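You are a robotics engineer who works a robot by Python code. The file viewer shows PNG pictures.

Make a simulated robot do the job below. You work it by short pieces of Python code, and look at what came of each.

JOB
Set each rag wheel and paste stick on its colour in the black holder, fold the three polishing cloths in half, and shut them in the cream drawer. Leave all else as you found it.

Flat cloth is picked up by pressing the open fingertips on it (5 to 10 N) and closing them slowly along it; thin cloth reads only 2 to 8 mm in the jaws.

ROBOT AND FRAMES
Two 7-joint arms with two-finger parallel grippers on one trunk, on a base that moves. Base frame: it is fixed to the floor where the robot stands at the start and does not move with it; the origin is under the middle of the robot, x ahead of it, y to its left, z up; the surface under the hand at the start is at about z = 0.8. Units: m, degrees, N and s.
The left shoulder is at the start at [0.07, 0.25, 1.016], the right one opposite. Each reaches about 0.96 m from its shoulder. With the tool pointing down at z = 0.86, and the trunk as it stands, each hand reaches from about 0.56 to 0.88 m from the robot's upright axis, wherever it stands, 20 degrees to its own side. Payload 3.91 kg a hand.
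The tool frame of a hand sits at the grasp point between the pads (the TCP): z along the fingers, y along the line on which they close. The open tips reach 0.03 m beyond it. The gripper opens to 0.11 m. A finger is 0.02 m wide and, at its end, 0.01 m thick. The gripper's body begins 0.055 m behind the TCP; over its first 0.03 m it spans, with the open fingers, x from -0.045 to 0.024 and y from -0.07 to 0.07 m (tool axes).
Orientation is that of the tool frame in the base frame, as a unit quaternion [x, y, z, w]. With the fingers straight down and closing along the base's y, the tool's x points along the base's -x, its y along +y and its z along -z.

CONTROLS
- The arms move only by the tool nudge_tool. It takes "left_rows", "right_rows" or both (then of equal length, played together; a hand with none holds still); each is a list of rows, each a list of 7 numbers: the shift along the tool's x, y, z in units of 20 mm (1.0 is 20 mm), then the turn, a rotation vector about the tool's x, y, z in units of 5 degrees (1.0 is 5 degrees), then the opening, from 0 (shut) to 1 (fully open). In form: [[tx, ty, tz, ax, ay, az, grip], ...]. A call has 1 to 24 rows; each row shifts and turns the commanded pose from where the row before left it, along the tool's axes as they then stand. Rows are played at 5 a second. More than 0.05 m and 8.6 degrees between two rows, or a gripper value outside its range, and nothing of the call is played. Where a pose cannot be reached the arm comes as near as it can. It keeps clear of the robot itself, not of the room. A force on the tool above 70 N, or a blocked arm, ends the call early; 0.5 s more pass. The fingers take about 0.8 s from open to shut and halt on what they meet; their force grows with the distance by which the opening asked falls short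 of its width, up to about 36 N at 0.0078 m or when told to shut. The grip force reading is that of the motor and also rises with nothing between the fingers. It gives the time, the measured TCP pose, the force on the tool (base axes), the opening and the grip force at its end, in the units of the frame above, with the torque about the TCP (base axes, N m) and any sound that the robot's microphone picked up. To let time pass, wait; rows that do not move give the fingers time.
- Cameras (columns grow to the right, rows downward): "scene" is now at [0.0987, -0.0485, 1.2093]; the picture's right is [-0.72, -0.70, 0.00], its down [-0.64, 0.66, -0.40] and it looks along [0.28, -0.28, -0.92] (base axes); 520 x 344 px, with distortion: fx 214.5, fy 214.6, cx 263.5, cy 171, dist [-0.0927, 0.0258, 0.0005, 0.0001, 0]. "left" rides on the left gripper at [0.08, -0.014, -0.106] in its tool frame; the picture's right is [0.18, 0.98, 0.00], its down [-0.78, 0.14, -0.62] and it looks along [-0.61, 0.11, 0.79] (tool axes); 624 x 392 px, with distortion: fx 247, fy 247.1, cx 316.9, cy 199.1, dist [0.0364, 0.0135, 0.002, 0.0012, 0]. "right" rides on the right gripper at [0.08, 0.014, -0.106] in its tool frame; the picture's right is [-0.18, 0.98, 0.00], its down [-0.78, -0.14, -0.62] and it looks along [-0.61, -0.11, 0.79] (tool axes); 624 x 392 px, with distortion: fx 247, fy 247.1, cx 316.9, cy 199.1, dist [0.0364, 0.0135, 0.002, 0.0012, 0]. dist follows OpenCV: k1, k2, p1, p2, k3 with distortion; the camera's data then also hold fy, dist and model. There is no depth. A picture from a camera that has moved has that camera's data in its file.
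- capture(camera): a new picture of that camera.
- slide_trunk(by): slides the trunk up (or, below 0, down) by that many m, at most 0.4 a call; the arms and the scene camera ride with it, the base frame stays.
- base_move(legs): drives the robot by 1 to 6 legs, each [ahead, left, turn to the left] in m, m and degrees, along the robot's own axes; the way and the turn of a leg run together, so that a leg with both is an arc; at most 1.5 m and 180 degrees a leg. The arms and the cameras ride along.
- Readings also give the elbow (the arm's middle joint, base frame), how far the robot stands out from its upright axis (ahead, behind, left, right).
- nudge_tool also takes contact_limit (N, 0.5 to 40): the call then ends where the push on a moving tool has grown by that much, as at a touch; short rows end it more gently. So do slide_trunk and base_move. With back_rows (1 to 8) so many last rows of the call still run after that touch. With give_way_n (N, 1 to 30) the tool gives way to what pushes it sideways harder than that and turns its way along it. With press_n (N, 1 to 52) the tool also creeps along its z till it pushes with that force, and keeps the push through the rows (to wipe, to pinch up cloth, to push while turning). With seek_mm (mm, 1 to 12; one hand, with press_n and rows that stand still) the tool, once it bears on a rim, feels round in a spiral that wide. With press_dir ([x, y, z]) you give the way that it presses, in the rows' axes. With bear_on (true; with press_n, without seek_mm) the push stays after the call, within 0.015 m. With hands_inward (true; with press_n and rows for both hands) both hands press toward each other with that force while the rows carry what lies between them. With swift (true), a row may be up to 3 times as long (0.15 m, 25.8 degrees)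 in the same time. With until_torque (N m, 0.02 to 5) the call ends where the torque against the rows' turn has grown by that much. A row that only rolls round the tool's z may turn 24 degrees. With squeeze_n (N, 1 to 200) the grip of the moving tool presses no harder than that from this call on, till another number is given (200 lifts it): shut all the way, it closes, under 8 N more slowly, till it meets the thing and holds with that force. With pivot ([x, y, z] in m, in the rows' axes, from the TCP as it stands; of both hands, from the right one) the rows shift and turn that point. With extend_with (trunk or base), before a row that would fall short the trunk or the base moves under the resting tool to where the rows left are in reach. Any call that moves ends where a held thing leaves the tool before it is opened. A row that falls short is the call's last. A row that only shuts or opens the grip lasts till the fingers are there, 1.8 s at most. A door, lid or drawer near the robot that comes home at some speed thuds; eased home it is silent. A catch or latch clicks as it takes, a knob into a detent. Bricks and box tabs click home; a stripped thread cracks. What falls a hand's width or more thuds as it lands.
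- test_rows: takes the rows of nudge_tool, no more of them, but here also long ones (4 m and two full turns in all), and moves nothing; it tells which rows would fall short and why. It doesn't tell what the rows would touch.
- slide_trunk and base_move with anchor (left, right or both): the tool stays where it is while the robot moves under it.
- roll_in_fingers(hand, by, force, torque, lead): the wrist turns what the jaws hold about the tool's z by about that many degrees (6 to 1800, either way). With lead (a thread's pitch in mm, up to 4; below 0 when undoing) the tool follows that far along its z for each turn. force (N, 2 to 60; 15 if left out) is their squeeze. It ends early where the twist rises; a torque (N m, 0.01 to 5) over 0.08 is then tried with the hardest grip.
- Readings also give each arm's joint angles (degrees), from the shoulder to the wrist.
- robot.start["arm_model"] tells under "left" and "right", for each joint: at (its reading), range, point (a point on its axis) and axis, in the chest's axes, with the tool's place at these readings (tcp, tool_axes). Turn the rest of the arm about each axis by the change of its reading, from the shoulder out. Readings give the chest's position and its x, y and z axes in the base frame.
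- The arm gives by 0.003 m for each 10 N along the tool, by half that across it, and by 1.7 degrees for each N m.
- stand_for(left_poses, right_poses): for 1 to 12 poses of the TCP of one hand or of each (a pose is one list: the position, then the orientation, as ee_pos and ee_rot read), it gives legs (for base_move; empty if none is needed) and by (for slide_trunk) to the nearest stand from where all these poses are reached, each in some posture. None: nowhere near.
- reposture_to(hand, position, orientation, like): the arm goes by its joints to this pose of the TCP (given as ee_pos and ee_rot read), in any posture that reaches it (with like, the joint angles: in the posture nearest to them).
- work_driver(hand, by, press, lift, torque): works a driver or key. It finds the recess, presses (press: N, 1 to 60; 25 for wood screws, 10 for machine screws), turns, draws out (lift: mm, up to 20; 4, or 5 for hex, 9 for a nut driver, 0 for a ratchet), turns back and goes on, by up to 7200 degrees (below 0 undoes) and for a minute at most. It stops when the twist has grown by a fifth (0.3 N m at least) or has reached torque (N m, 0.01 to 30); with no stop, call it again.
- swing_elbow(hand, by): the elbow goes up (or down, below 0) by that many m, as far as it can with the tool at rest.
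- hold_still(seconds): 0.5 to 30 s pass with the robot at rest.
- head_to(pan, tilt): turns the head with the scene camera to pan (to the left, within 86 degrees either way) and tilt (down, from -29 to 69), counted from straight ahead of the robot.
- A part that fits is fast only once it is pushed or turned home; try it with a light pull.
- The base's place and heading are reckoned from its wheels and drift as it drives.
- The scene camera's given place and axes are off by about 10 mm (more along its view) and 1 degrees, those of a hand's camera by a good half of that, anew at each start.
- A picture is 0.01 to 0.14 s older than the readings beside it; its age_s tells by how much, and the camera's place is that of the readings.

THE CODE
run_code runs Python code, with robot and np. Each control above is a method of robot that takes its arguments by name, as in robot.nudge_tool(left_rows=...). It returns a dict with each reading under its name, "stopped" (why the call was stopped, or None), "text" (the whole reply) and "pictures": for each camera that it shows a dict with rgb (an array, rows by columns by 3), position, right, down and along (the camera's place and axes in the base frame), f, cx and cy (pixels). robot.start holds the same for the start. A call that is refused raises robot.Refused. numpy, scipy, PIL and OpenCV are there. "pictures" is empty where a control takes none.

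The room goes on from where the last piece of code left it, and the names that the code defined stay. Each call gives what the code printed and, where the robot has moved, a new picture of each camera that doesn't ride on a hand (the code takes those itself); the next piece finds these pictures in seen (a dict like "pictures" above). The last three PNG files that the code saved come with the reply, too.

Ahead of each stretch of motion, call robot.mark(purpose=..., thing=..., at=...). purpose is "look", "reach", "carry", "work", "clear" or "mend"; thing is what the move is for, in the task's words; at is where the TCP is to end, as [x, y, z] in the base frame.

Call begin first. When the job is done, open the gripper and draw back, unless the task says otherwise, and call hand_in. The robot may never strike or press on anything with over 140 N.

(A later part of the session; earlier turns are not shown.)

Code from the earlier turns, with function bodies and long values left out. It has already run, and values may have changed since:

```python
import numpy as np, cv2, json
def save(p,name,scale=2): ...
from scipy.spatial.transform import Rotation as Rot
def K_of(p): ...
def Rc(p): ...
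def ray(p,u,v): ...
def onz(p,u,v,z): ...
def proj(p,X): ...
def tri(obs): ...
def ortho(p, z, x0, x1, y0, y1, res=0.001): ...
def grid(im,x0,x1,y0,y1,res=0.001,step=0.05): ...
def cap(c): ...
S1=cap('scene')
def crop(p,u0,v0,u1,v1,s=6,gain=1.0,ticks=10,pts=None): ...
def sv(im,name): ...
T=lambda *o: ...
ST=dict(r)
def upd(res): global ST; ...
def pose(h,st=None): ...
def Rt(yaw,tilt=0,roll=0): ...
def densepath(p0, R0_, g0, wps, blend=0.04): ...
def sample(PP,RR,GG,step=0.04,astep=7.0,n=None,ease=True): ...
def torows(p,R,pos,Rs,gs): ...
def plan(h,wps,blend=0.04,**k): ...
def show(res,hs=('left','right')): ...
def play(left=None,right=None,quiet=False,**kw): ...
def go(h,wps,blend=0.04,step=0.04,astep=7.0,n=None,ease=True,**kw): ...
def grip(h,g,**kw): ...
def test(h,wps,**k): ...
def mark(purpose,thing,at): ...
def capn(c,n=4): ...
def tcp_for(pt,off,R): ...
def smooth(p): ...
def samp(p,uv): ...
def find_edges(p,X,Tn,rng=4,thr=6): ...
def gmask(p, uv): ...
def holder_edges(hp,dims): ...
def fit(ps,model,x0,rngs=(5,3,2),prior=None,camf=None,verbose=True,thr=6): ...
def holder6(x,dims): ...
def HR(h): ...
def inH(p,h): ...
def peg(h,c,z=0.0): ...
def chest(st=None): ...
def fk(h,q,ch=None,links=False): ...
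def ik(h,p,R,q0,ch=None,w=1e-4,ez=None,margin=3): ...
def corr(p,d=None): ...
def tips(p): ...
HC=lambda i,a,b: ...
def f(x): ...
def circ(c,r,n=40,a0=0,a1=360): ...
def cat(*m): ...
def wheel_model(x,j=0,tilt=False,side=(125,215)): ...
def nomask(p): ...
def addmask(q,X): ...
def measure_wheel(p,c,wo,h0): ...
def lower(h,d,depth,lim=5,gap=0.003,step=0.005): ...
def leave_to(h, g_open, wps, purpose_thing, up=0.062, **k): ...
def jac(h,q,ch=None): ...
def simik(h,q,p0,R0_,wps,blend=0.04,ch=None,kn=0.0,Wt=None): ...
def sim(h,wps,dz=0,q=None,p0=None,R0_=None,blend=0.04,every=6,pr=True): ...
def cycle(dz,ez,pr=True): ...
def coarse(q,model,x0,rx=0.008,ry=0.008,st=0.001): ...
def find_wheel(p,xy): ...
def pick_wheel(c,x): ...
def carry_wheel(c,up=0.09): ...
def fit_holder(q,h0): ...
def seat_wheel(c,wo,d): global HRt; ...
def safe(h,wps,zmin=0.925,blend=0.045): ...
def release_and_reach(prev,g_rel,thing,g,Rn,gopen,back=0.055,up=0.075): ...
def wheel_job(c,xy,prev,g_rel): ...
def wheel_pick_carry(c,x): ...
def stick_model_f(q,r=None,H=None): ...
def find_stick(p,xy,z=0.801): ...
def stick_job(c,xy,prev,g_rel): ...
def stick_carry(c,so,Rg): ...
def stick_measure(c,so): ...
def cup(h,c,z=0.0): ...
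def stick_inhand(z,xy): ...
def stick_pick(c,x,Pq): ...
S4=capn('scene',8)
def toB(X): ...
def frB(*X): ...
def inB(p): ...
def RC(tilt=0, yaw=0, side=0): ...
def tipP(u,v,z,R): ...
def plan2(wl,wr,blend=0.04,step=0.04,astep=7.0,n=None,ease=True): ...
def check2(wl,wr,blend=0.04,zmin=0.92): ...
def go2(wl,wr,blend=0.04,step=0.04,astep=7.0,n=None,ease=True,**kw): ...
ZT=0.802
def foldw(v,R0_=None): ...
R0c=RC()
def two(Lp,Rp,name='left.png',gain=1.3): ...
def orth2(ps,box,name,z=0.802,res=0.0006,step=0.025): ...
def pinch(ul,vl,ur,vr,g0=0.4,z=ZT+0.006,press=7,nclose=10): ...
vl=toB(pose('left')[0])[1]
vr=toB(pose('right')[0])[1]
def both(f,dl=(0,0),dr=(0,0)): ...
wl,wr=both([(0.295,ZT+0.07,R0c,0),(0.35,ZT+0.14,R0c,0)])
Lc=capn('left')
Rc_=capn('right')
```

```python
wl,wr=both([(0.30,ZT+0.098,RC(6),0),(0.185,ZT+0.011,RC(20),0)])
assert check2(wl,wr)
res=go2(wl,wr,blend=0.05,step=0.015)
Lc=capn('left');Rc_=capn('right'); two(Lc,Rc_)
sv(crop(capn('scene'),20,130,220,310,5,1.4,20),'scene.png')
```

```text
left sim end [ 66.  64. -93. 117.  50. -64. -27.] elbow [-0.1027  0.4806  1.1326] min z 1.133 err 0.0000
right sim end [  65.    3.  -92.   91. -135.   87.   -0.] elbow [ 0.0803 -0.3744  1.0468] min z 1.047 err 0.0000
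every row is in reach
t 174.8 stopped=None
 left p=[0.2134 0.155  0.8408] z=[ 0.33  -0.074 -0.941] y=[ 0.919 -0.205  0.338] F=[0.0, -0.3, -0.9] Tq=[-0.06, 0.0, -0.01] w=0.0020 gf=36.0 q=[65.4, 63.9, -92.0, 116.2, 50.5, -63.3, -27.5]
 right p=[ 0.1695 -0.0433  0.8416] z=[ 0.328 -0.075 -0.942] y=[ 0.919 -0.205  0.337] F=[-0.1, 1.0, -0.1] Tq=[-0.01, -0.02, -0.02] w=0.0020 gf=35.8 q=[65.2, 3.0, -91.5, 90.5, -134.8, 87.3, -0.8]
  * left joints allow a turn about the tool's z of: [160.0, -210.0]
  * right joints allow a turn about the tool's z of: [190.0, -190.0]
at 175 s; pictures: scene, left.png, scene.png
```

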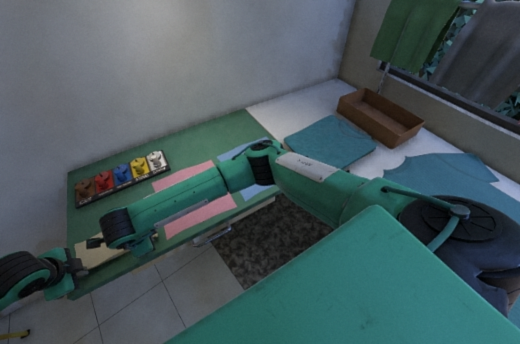

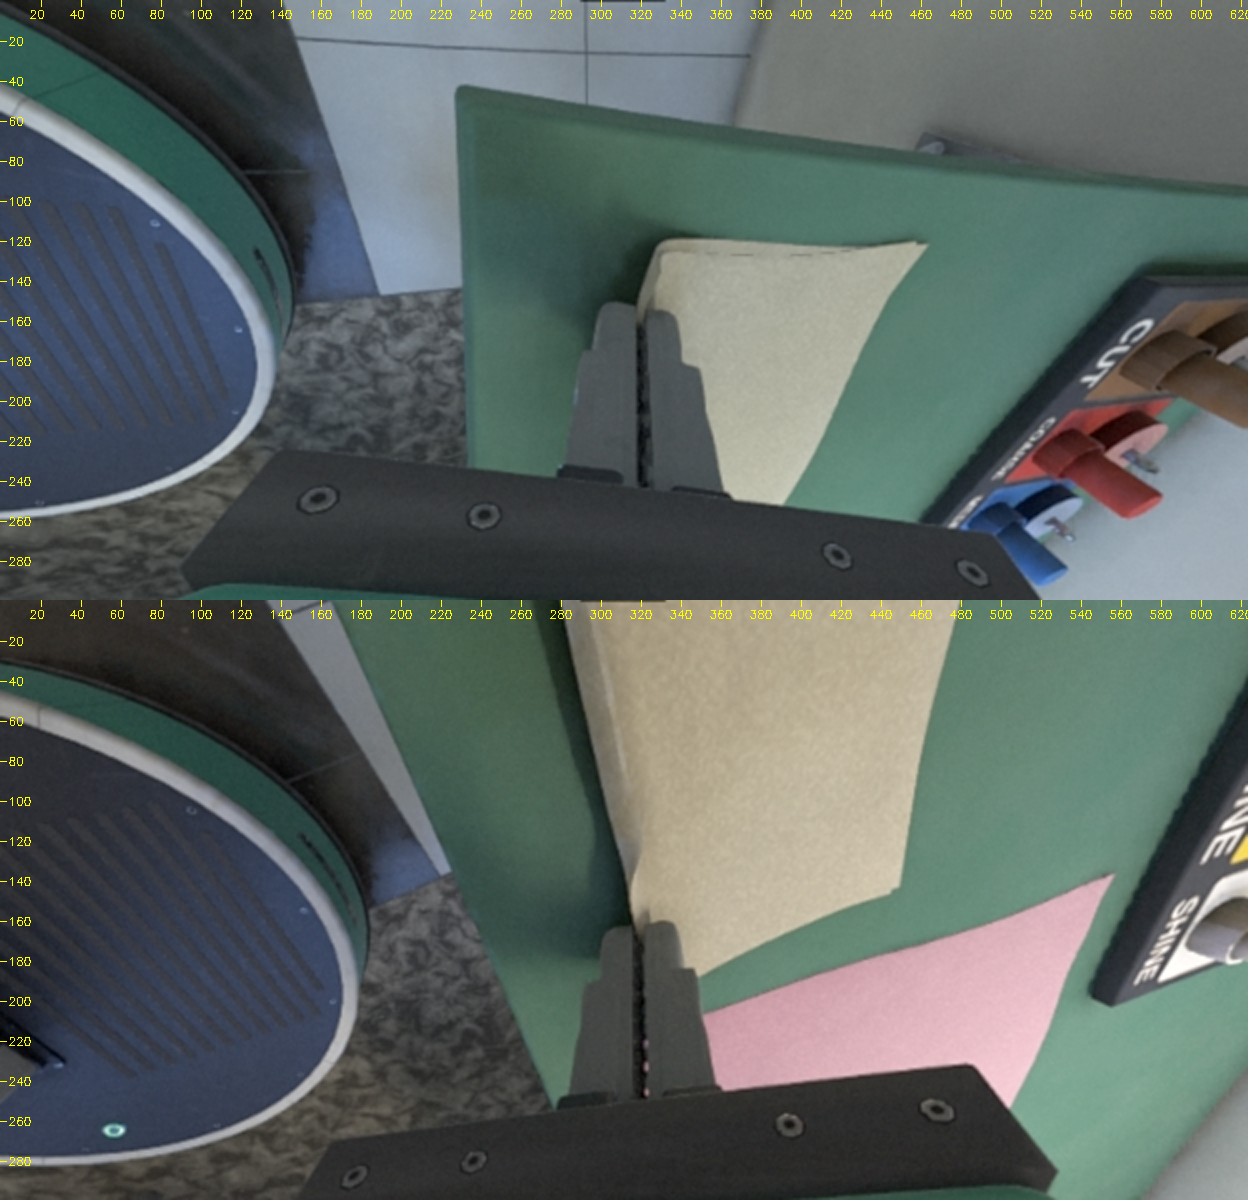

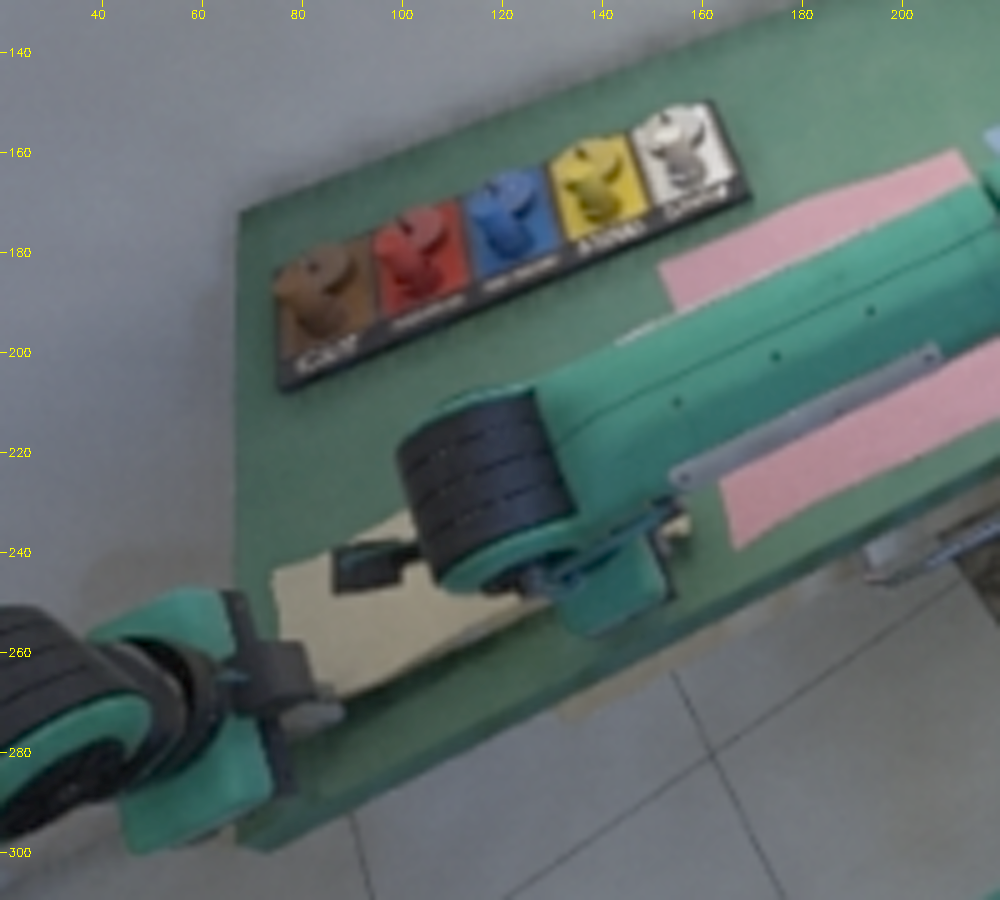

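```python
def release2(thing,u_now,z_now,R,g=0.22):
    # open while easing back, so that the far finger leaves the top layer alone
    wl,wr=both([(u_now-0.014,z_now+0.004,R,g)])
    mark("clear",thing,wl[0][0]+[0,0,0.05])
    return go2(wl,wr,n=3,ease=False,quiet=True)
release2("cream polishing cloth",0.185,ZT+0.011,RC(20))
Lr=capn('left');Rr=capn('right')
def to_pre(thing,ul,vl2,ur,vr2,u_from=0.165,h=0.05):
    wl=[(tipP(u_from-0.005,vl,ZT+0.07,RC(15)),RC(15),0.3),(tipP(ul-0.02,vl2+0.03*np.sign(vl-vl2),ZT+0.09,R0c),R0c,0.4),(tipP(ul,vl2,ZT+h,R0c),R0c,0.4)]
    wr=[(tipP(u_from-0.005,vr,ZT+0.07,RC(15)),RC(15),0.3),(tipP(ur-0.02,vr2+0.03*np.sign(vr-vr2),ZT+0.09,R0c),R0c,0.4),(tipP(ur,vr2,ZT+h,R0c),R0c,0.4)]
    assert check2(wl,wr)
    mark("reach",thing,tipP(ul,vl2,ZT,R0c))
    return go2(wl,wr,blend=0.04)
res=to_pre("pink polishing cloth",0.292,-0.084,0.285,-0.283)
Lc=capn('left');Rc_=capn('right'); two(Lr,Rr)
orth2([Lc,Rc_],(0.1,0.48,-0.38,0.02),'right.png')
sv(crop(capn('scene'),20,130,220,310,5,1.4,20),'scene.png')
```

```text
left sim end [ 75.  17. -88.  77.  76. -85. -29.] elbow [0.0922 0.2282 1.1125] min z 1.112 err 0.0000
right sim end [  69.   31.  -79.   86. -108.   88.  -38.] elbow [ 0.0422 -0.5628  1.0913] min z 1.049 err 0.0000
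every row is in reach
t 179.1 stopped=None
 left p=[ 0.2691 -0.1439  0.8811] z=[ 0.002  0.001 -1.   ] y=[ 0.977 -0.211  0.001] F=[0.0, 0.1, -0.5] Tq=[-0.01, 0.0, 0.0] w=0.0429 gf=0.1 q=[75.1, 17.6, -88.0, 77.5, 76.4, -84.5, -29.2]
 right p=[ 0.2185 -0.3371  0.8807] z=[ 0.001  0.006 -1.   ] y=[ 0.977 -0.211 -0.001] F=[0.0, 0.5, 0.0] Tq=[-0.08, 0.01, 0.0] w=0.0429 gf=0.0 q=[68.6, 31.4, -78.5, 86.0, -108.2, 88.3, -37.4]
  * left joints allow a turn about the tool's z of: [140.0, -230.0]
  * right joints allow a turn about the tool's z of: [230.0, -130.0]
at 179 s; pictures: scene, left.png, right.png, scene.png
```

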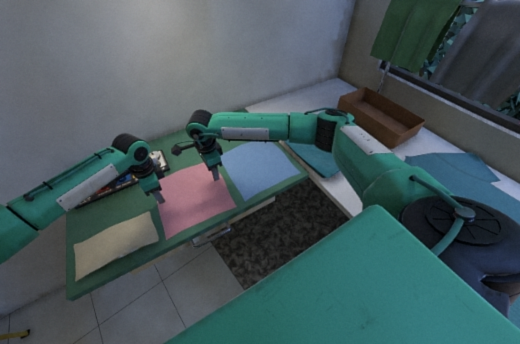

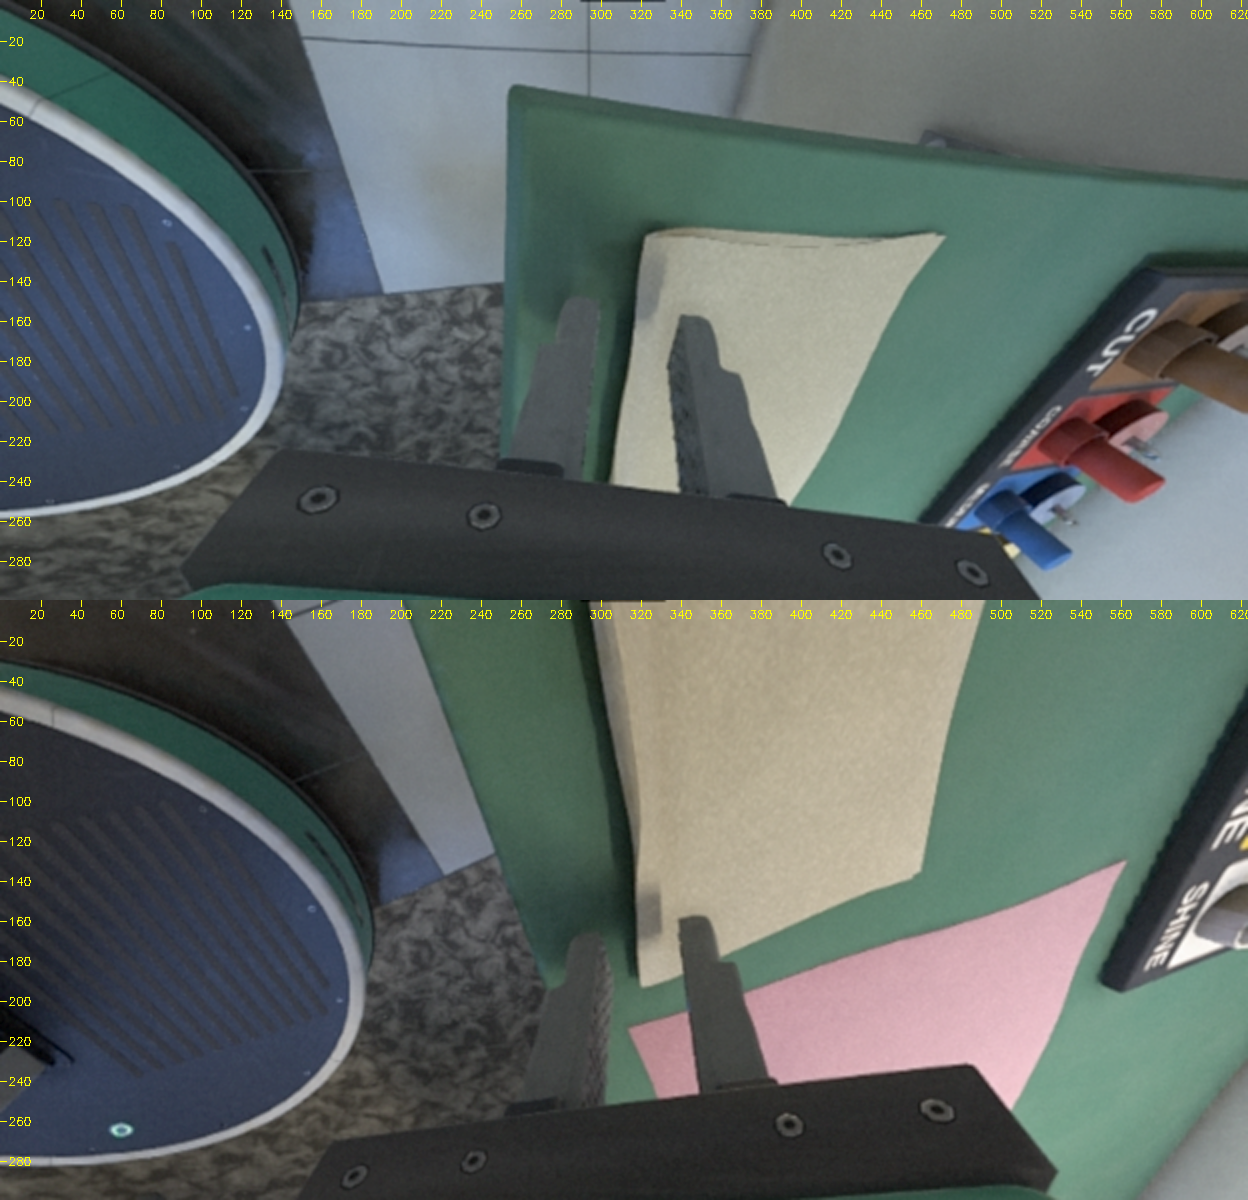

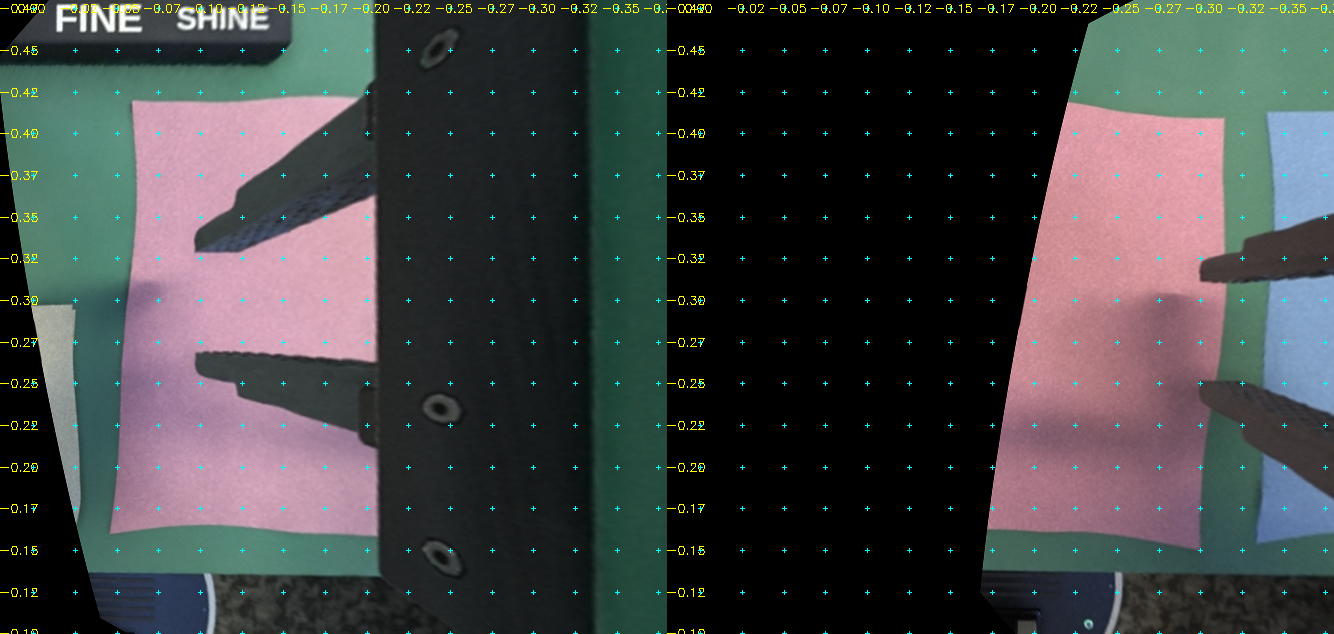

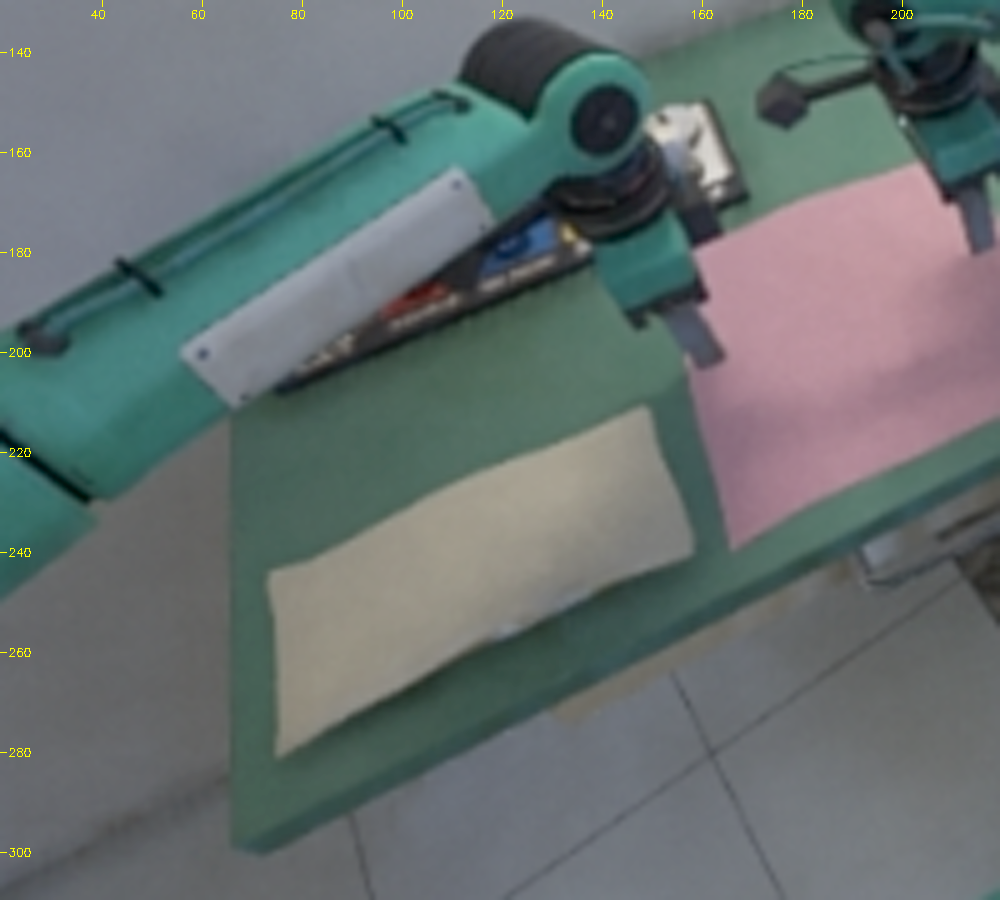

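```python
res=pinch(0.291,-0.081,0.282,-0.287)
Lc=capn('left');Rc_=capn('right'); two(Lc,Rc_)
orth2([Lc,Rc_],(0.1,0.48,-0.38,0.02),'right.png')
```

```text
t 183.6 stopped=stopped in row 12 (right hand): the held thing left the tool; the commanded pose is now the measured one
 left p=[ 0.2674 -0.1424  0.8321] z=[ 0.003 -0.    -1.   ] y=[ 0.976 -0.219  0.003] F=[0.3, 0.1, -0.2] Tq=[-0.01, 0.04, 0.0] w=0.0090 gf=0.0 q=[71.8, 16.8, -90.0, 74.7, 74.1, -80.3, -30.7]
 right p=[ 0.2138 -0.3402  0.8327] z=[-0.003 -0.003 -1.   ] y=[ 0.976 -0.218 -0.003] F=[0.0, 0.1, 0.6] Tq=[-0.07, 0.02, 0.01] w=0.0097 gf=0.1 q=[65.4, 30.8, -80.4, 83.5, -110.7, 84.6, -38.1]
  * left_mean force: [1.11, 0.35, 5.45]
  * right_mean force: [-0.88, 0.07, 5.74]
  * left joints allow a turn about the tool's z of: [140.0, -210.0]
  * right joints allow a turn about the tool's z of: [240.0, -130.0]
  * stopped in row 12 (right hand): the held thing left the tool; the commanded pose is now the measured one
at 184 s; pictures: scene, left.png, right.png
```

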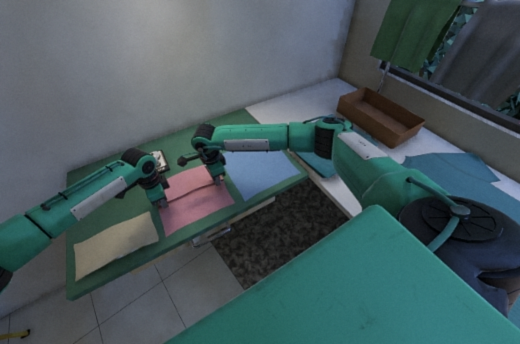

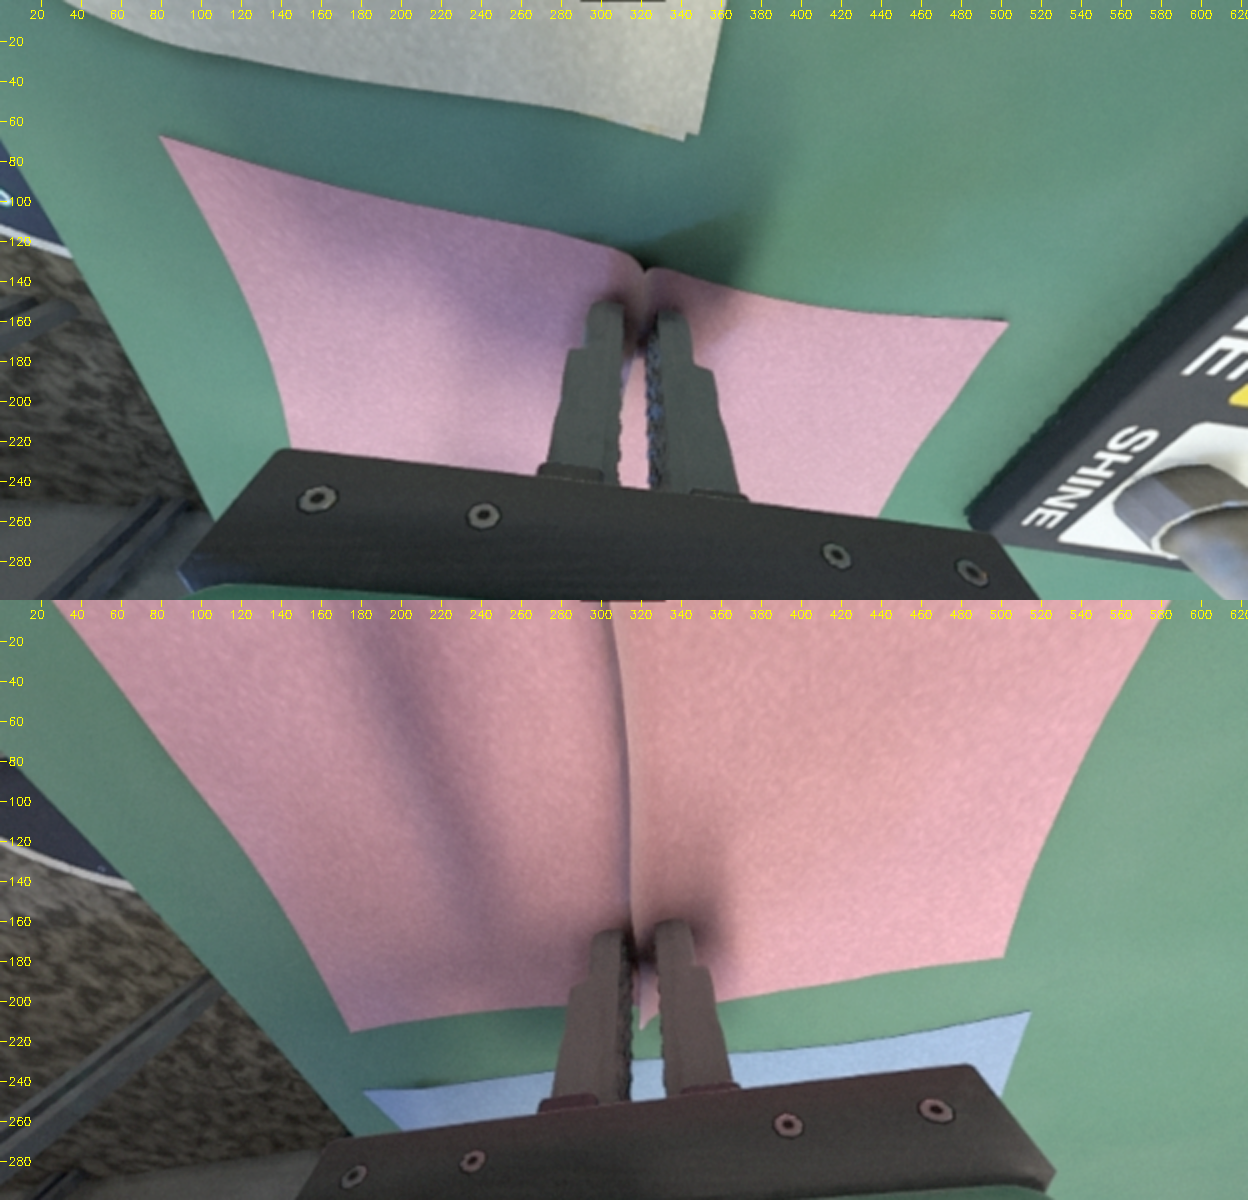

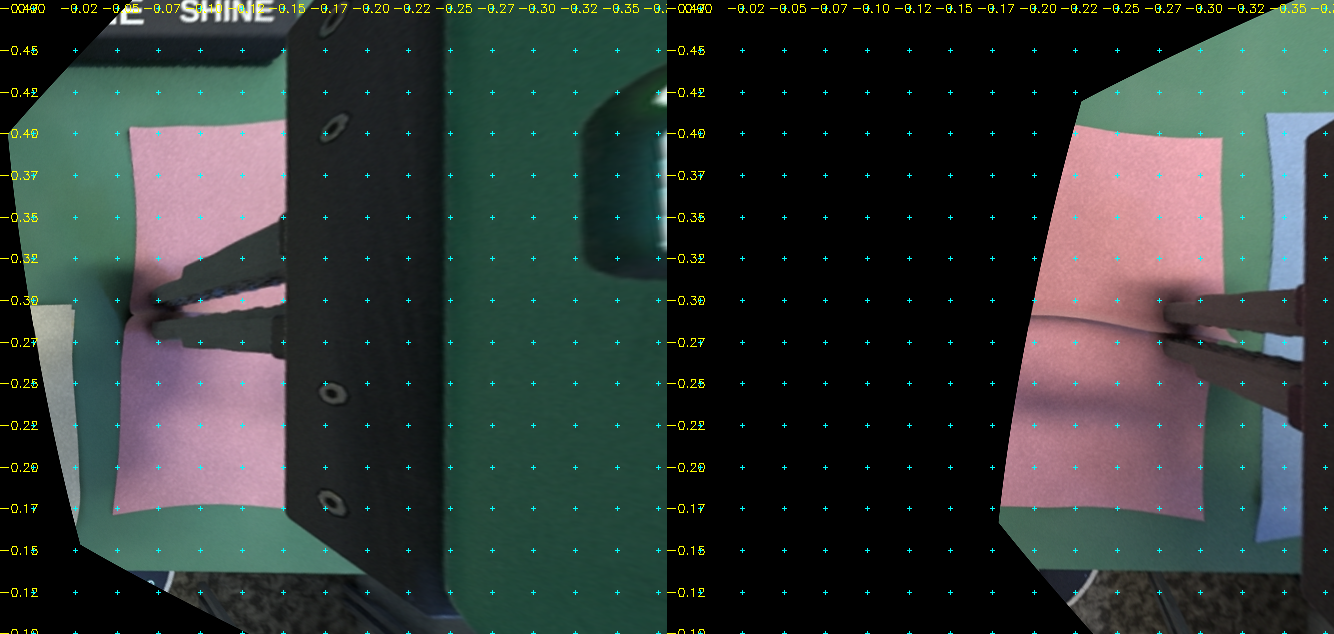

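```python
def finish_pinch(press=7):
    g=max(ST['left_grip_width'],ST['right_grip_width'])/0.11
    rows=[[0,0,0,0,0,0,float(x)] for x in [g,g,g/2,0,0,0]]
    return play(left=rows,right=rows,press_n=press,squeeze_n=200)
res=finish_pinch()
Lc=capn('left');Rc_=capn('right'); two(Lc,Rc_)
```

```text
t 185.4 stopped=None
 left p=[ 0.2674 -0.1425  0.8319] z=[ 0.006 -0.001 -1.   ] y=[ 0.976 -0.219  0.006] F=[-0.4, 0.7, 5.7] Tq=[0.01, 0.06, 0.01] w=0.0020 gf=36.0 q=[71.7, 16.7, -90.0, 74.5, 73.9, -80.1, -30.8]
 right p=[ 0.2137 -0.3399  0.8325] z=[-0.002 -0.004 -1.   ] y=[ 0.976 -0.218 -0.001] F=[-1.5, -0.8, 6.8] Tq=[-0.11, 0.06, 0.0] w=0.0020 gf=35.5 q=[65.3, 30.6, -80.4, 83.2, -110.9, 84.4, -38.2]
  * left_mean force: [-0.28, 0.53, 6.67]
  * right_mean force: [-0.91, -0.62, 6.72]
  * left joints allow a turn about the tool's z of: [140.0, -210.0]
  * right joints allow a turn about the tool's z of: [240.0, -130.0]
at 185 s; pictures: scene, left.png
```

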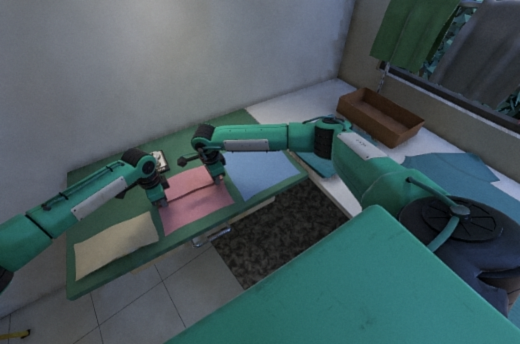

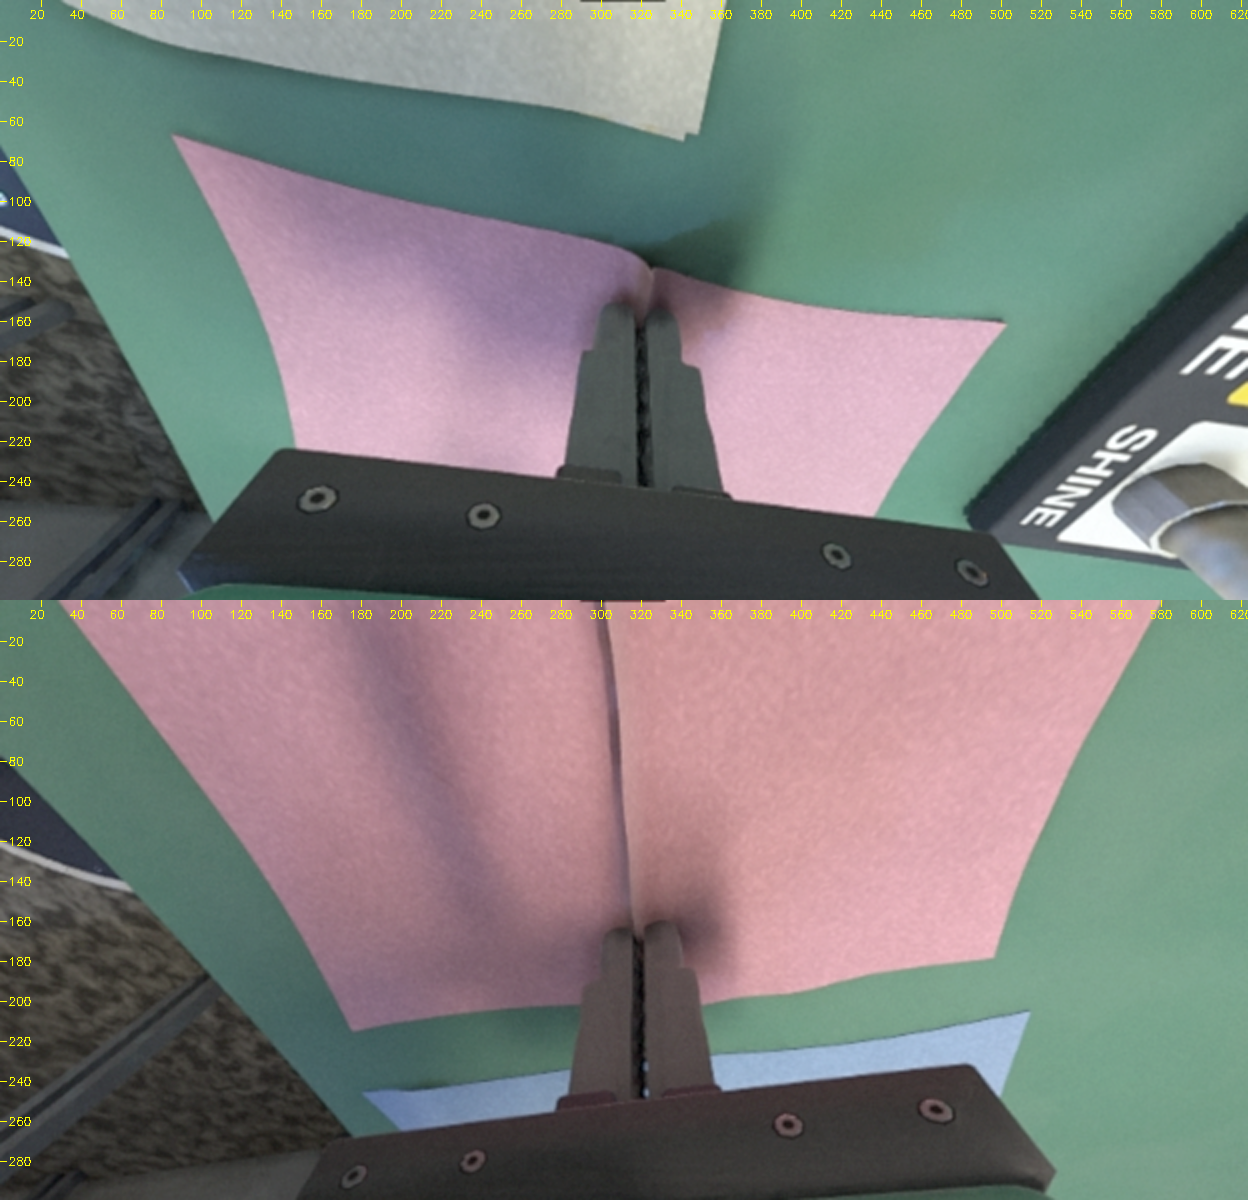

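```python
def fold(thing,u0=0.29):
    global vl,vr
    vl=toB(pose('left')[0])[1]; vr=toB(pose('right')[0])[1]
    mark("work",thing,tipP(0.185,vl,ZT+0.011,RC(20)))
    wl,wr=both([(u0+0.005,ZT+0.07,R0c,0),(0.35,ZT+0.14,R0c,0)])
    assert check2(wl,wr)
    res=go2(wl,wr,blend=0.05,step=0.018)
    two(capn('left'),capn('right'),'right.png')
    assert not res['stopped'] and min(res['left_grip_width'],res['right_grip_width'])>0.001
    wl,wr=both([(0.30,ZT+0.098,RC(6),0),(0.185,ZT+0.011,RC(20),0)])
    assert check2(wl,wr)
    res=go2(wl,wr,blend=0.05,step=0.015)
    two(capn('left'),capn('right'))
fold("pink polishing cloth",0.287)
```

```text
left sim end [ 83.  13. -85.  66.  82. -91. -37.] elbow [0.1077 0.2007 1.164 ] min z 1.095 err 0.0000
right sim end [  77.   26.  -76.   73. -103.   95.  -45.] elbow [ 0.0734 -0.5319  1.138 ] min z 1.073 err 0.0000
every row is in reach
t 188.0 stopped=None
 left p=[ 0.325  -0.1557  0.9691] z=[-0.009 -0.002 -1.   ] y=[ 0.976 -0.219 -0.008] F=[0.2, 0.3, -0.8] Tq=[-0.05, 0.01, 0.0] w=0.0020 gf=35.4 q=[82.2, 13.7, -84.2, 66.5, 81.6, -90.5, -37.7]
 right p=[ 0.2814 -0.355   0.9687] z=[-0.002 -0.001 -1.   ] y=[ 0.976 -0.216 -0.001] F=[0.0, 0.3, -0.2] Tq=[-0.05, 0.02, 0.01] w=0.0020 gf=35.5 q=[77.2, 26.3, -76.0, 73.9, -103.5, 94.6, -44.6]
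  * left joints allow a turn about the tool's z of: [130.0, -210.0]
  * right joints allow a turn about the tool's z of: [230.0, -120.0]
left sim end [ 70.  26. -97. 109.  47. -81.  -1.] elbow [0.0658 0.2826 1.0839] min z 1.084 err 0.0000
right sim end [  60.   43.  -85.  116. -136.   80.  -15.] elbow [-0.019  -0.6307  1.0605] min z 1.060 err 0.0000
every row is in reach
t 192.2 stopped=None
 left p=[ 0.1539 -0.1174  0.8397] z=[ 0.34  -0.067 -0.938] y=[ 0.917 -0.197  0.347] F=[0.0, -0.2, -0.6] Tq=[-0.03, -0.01, -0.01] w=0.0020 gf=35.8 q=[70.1, 25.4, -97.6, 108.4, 46.8, -80.6, 0.0]
 right p=[ 0.1084 -0.3172  0.8409] z=[ 0.329 -0.072 -0.942] y=[ 0.92  -0.2    0.336] F=[-0.2, 0.5, -0.2] Tq=[0.01, -0.02, -0.01] w=0.0020 gf=35.1 q=[59.6, 42.9, -84.8, 115.5, -136.0, 79.7, -15.3]
  * left joints allow a turn about the tool's z of: [200.0, -240.0]
  * right joints allow a turn about the tool's z of: [220.0, -190.0]
at 192 s; pictures: scene, right.png, left.png
```

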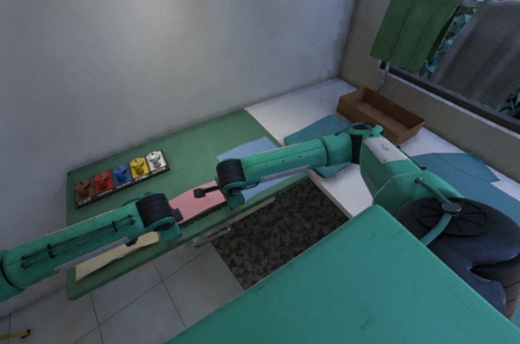

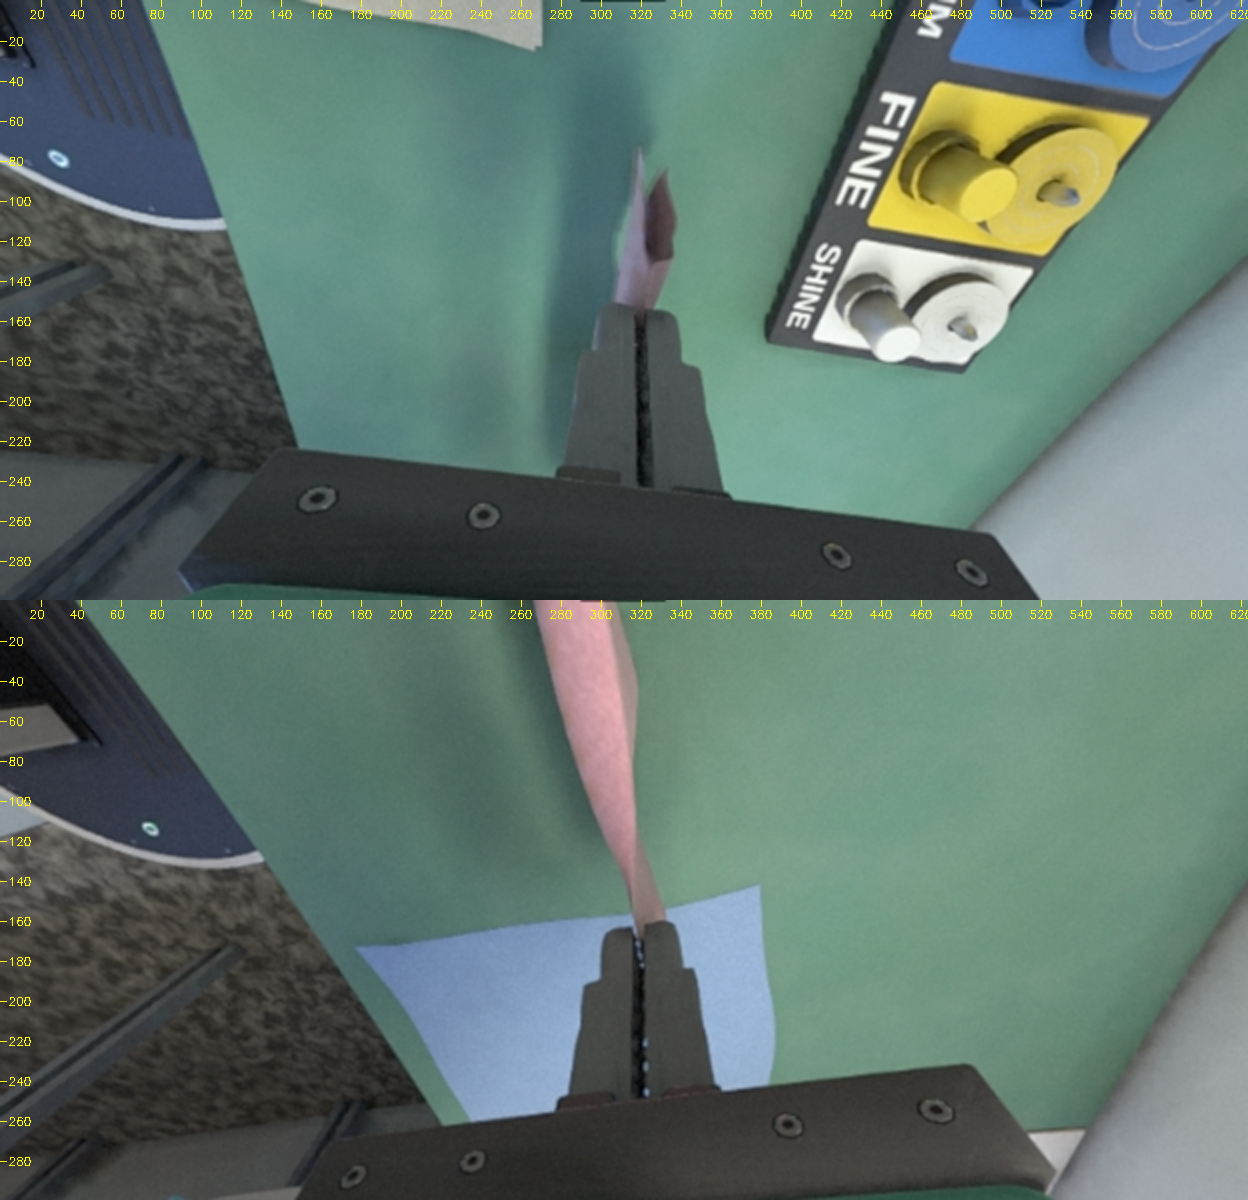

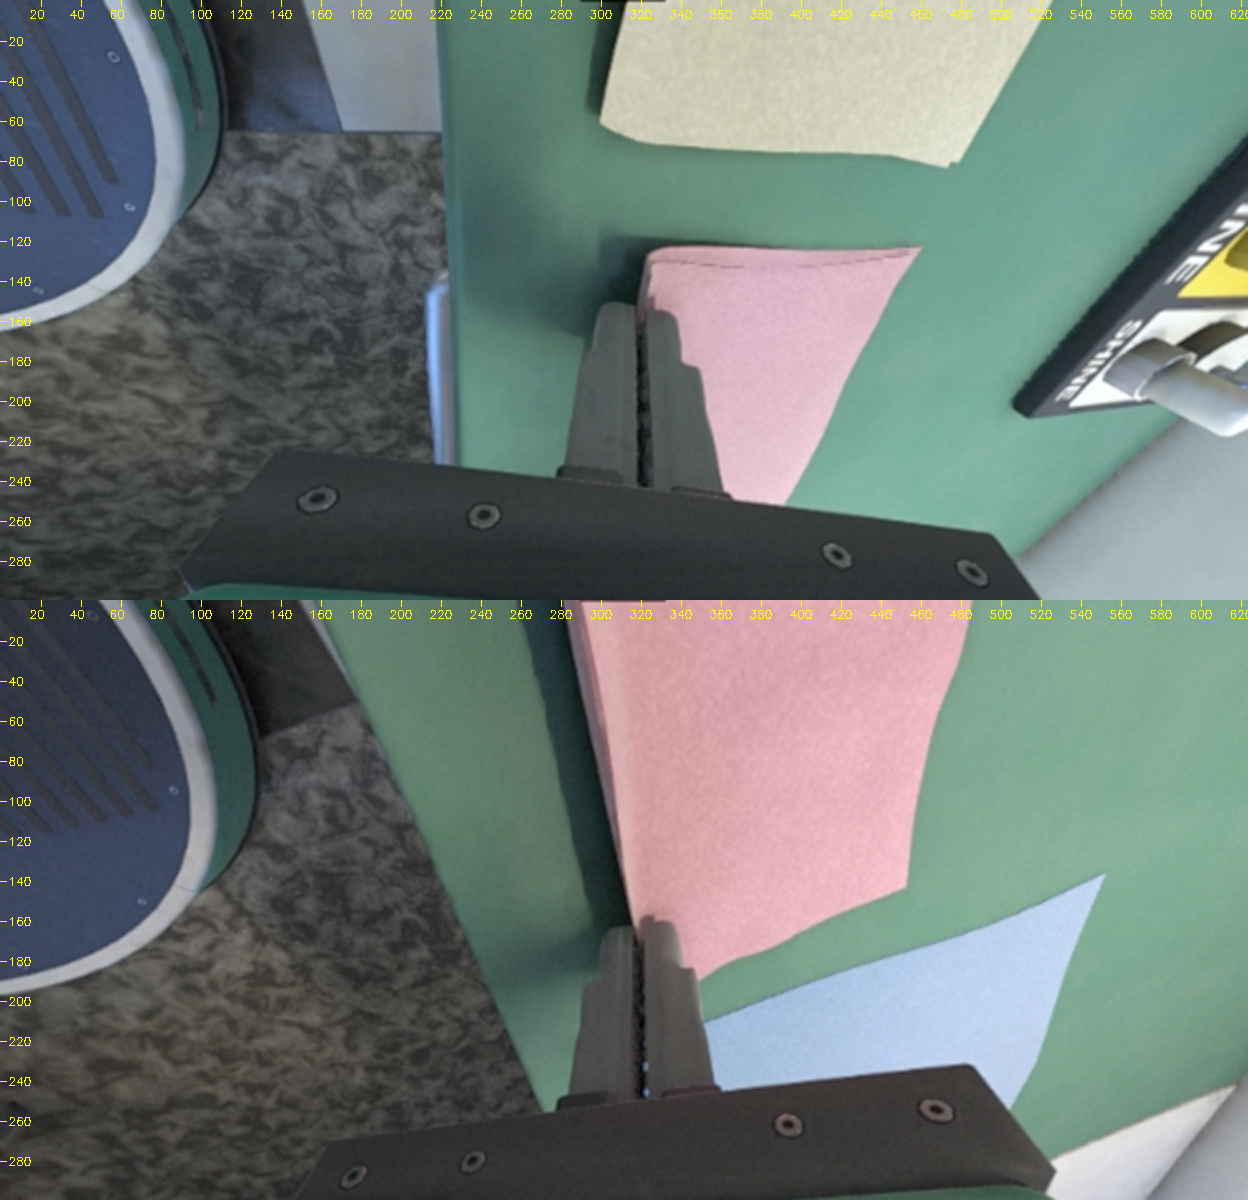

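```python
box=(-0.9,0.4,-1.1,0.4)
Rn=capn('right'); Ln=capn('left')
sv(np.concatenate([grid(ortho(inB(p),0.0,*box,res=0.0025),*box,res=0.0025,step=0.1) for p in (Rc_,Rn)],1),'right.png')
sv(np.concatenate([grid(ortho(inB(p),0.0,*box,res=0.0025),*box,res=0.0025,step=0.1) for p in (S1,S4)],1),'left.png')
```

```text
at 192 s; pictures: right.png, left.png
```

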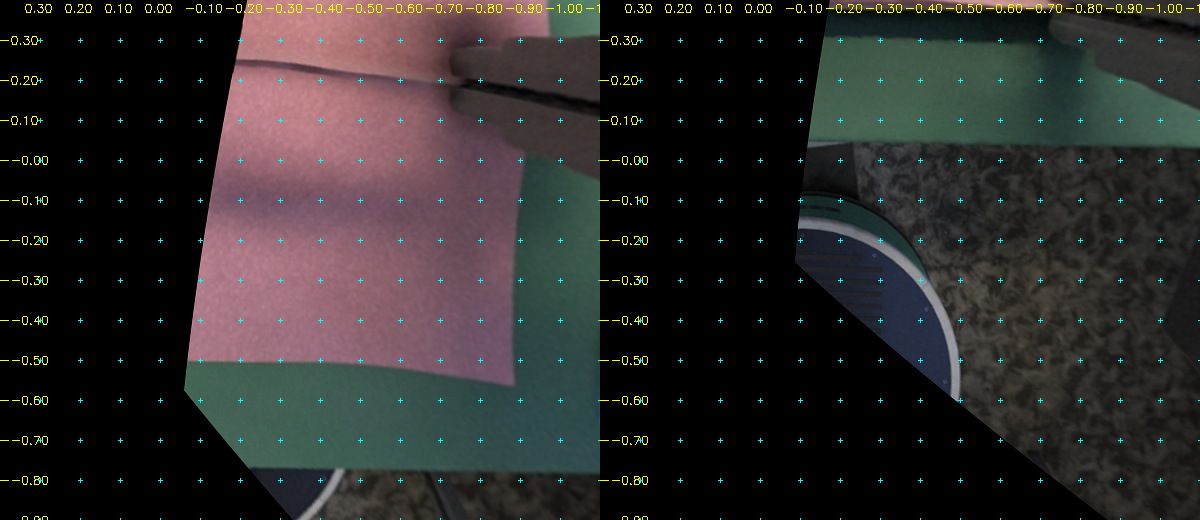

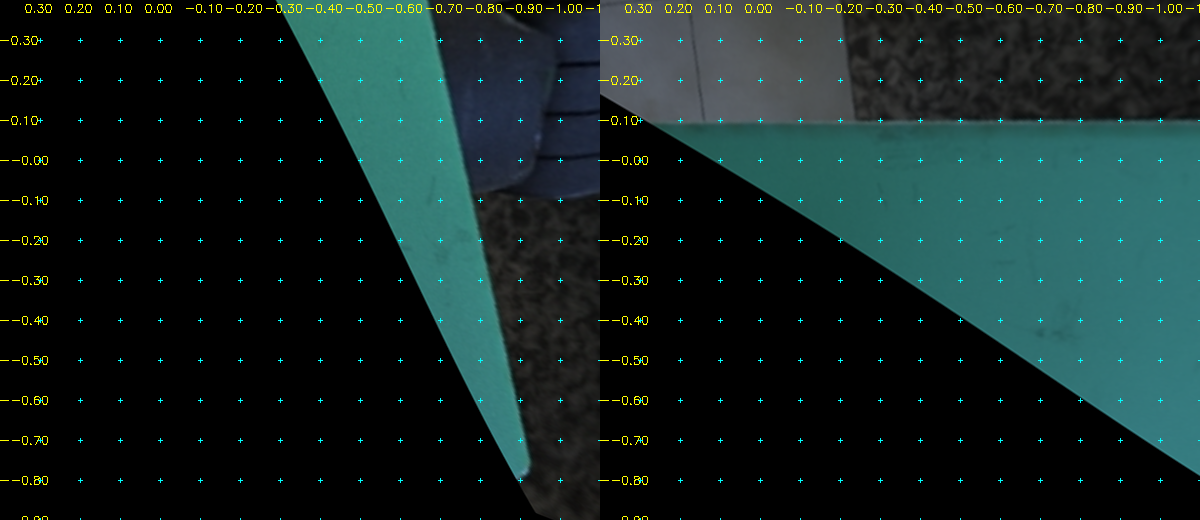

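```python
def P7(p,R): return [float(x) for x in list(p)+list(Rot.from_matrix(R).as_quat())]
Lp_=[P7(tipP(0.285,-0.368,ZT,R0c),R0c),P7(tipP(0.345,-0.368,ZT+0.14,R0c),R0c),P7(tipP(0.185,-0.368,ZT+0.01,RC(20)),RC(20)),P7(tipP(0.19,0.195,ZT,R0c),R0c)]
Rp_=[P7(tipP(0.285,-0.565,ZT,R0c),R0c),P7(tipP(0.345,-0.565,ZT+0.14,R0c),R0c),P7(tipP(0.185,-0.565,ZT+0.01,RC(20)),RC(20)),P7(tipP(0.19,-0.007,ZT,R0c),R0c)]
print(robot.stand_for(left_poses=Lp_,right_poses=Rp_))
def simB(h,wps,du,dv,q=None,p0=None,R0_=None,dz=0):
    cp,cR=chest(); sh=frB(du,dv,dz); ch=(cp+sh,cR)
    if p0 is None: p0,R0_=pose(h); p0=p0+sh
    o=simik(h,ST[h+'_joint angles'] if q is None else q,p0,R0_,wps,0.04,ch)
    Q=np.array([a[0] for a in o]); print(h,'min',Q.min(0).round(0),'max',Q.max(0).round(0),'elbow z %.3f err %.4f'%(min(a[1][2] for a in o),max(a[2] for a in o)))
    return o[-1][0]
for du,dv in((0.015,-0.10),):
    for h,v in(('left',-0.368),('right',-0.565)):
        w=[(tipP(0.2,v+0.1,ZT+0.09,R0c),R0c),(tipP(0.285,v,ZT+0.05,R0c),),(tipP(0.285,v,ZT,R0c),),(tipP(0.345,v,ZT+0.14,R0c),),(tipP(0.185,v,ZT+0.011,RC(20)),RC(20))]
        q=simB(h,w,du,dv)
        v2=0.195 if h=='left' else -0.007
        simB(h,[(tipP(0.17,v,ZT+0.1,R0c),R0c),(tipP(0.19,v2,ZT+0.08,R0c),),(tipP(0.19,v2,ZT,R0c),)],du,dv,q,w[-1][0],RC(20))
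```

```text
{'stopped': None, 'text': 'legs: [[0.375, -0.075, 0.0]]\nby: 0.1', 'legs': [[0.375, -0.075, 0.0]], 'by': 0.1, 'pictures': {}}
left min [  71.  -10. -100.   47.   49.  -90.  -32.] max [ 81.  25. -84. 108.  78. -81.   7.] elbow z 1.087 err 0.0000
left min [ 67.  -1. -99.  86.  54. -92. -54.] max [ 76.  69. -86. 113.  80. -72.   6.] elbow z 1.089 err 0.0000
right min [  56.   44.  -84.   81. -133.   64.  -57.] max [  75.   67.  -76.  118. -101.   91.  -17.] elbow z 1.065 err 0.0000
right min [  57.  -14.  -88.   62. -127.   66.  -41.] max [  71.   67.  -77.  118. -102.   95.   -9.] elbow z 1.059 err 0.0000
at 192 s; pictures: scene
```

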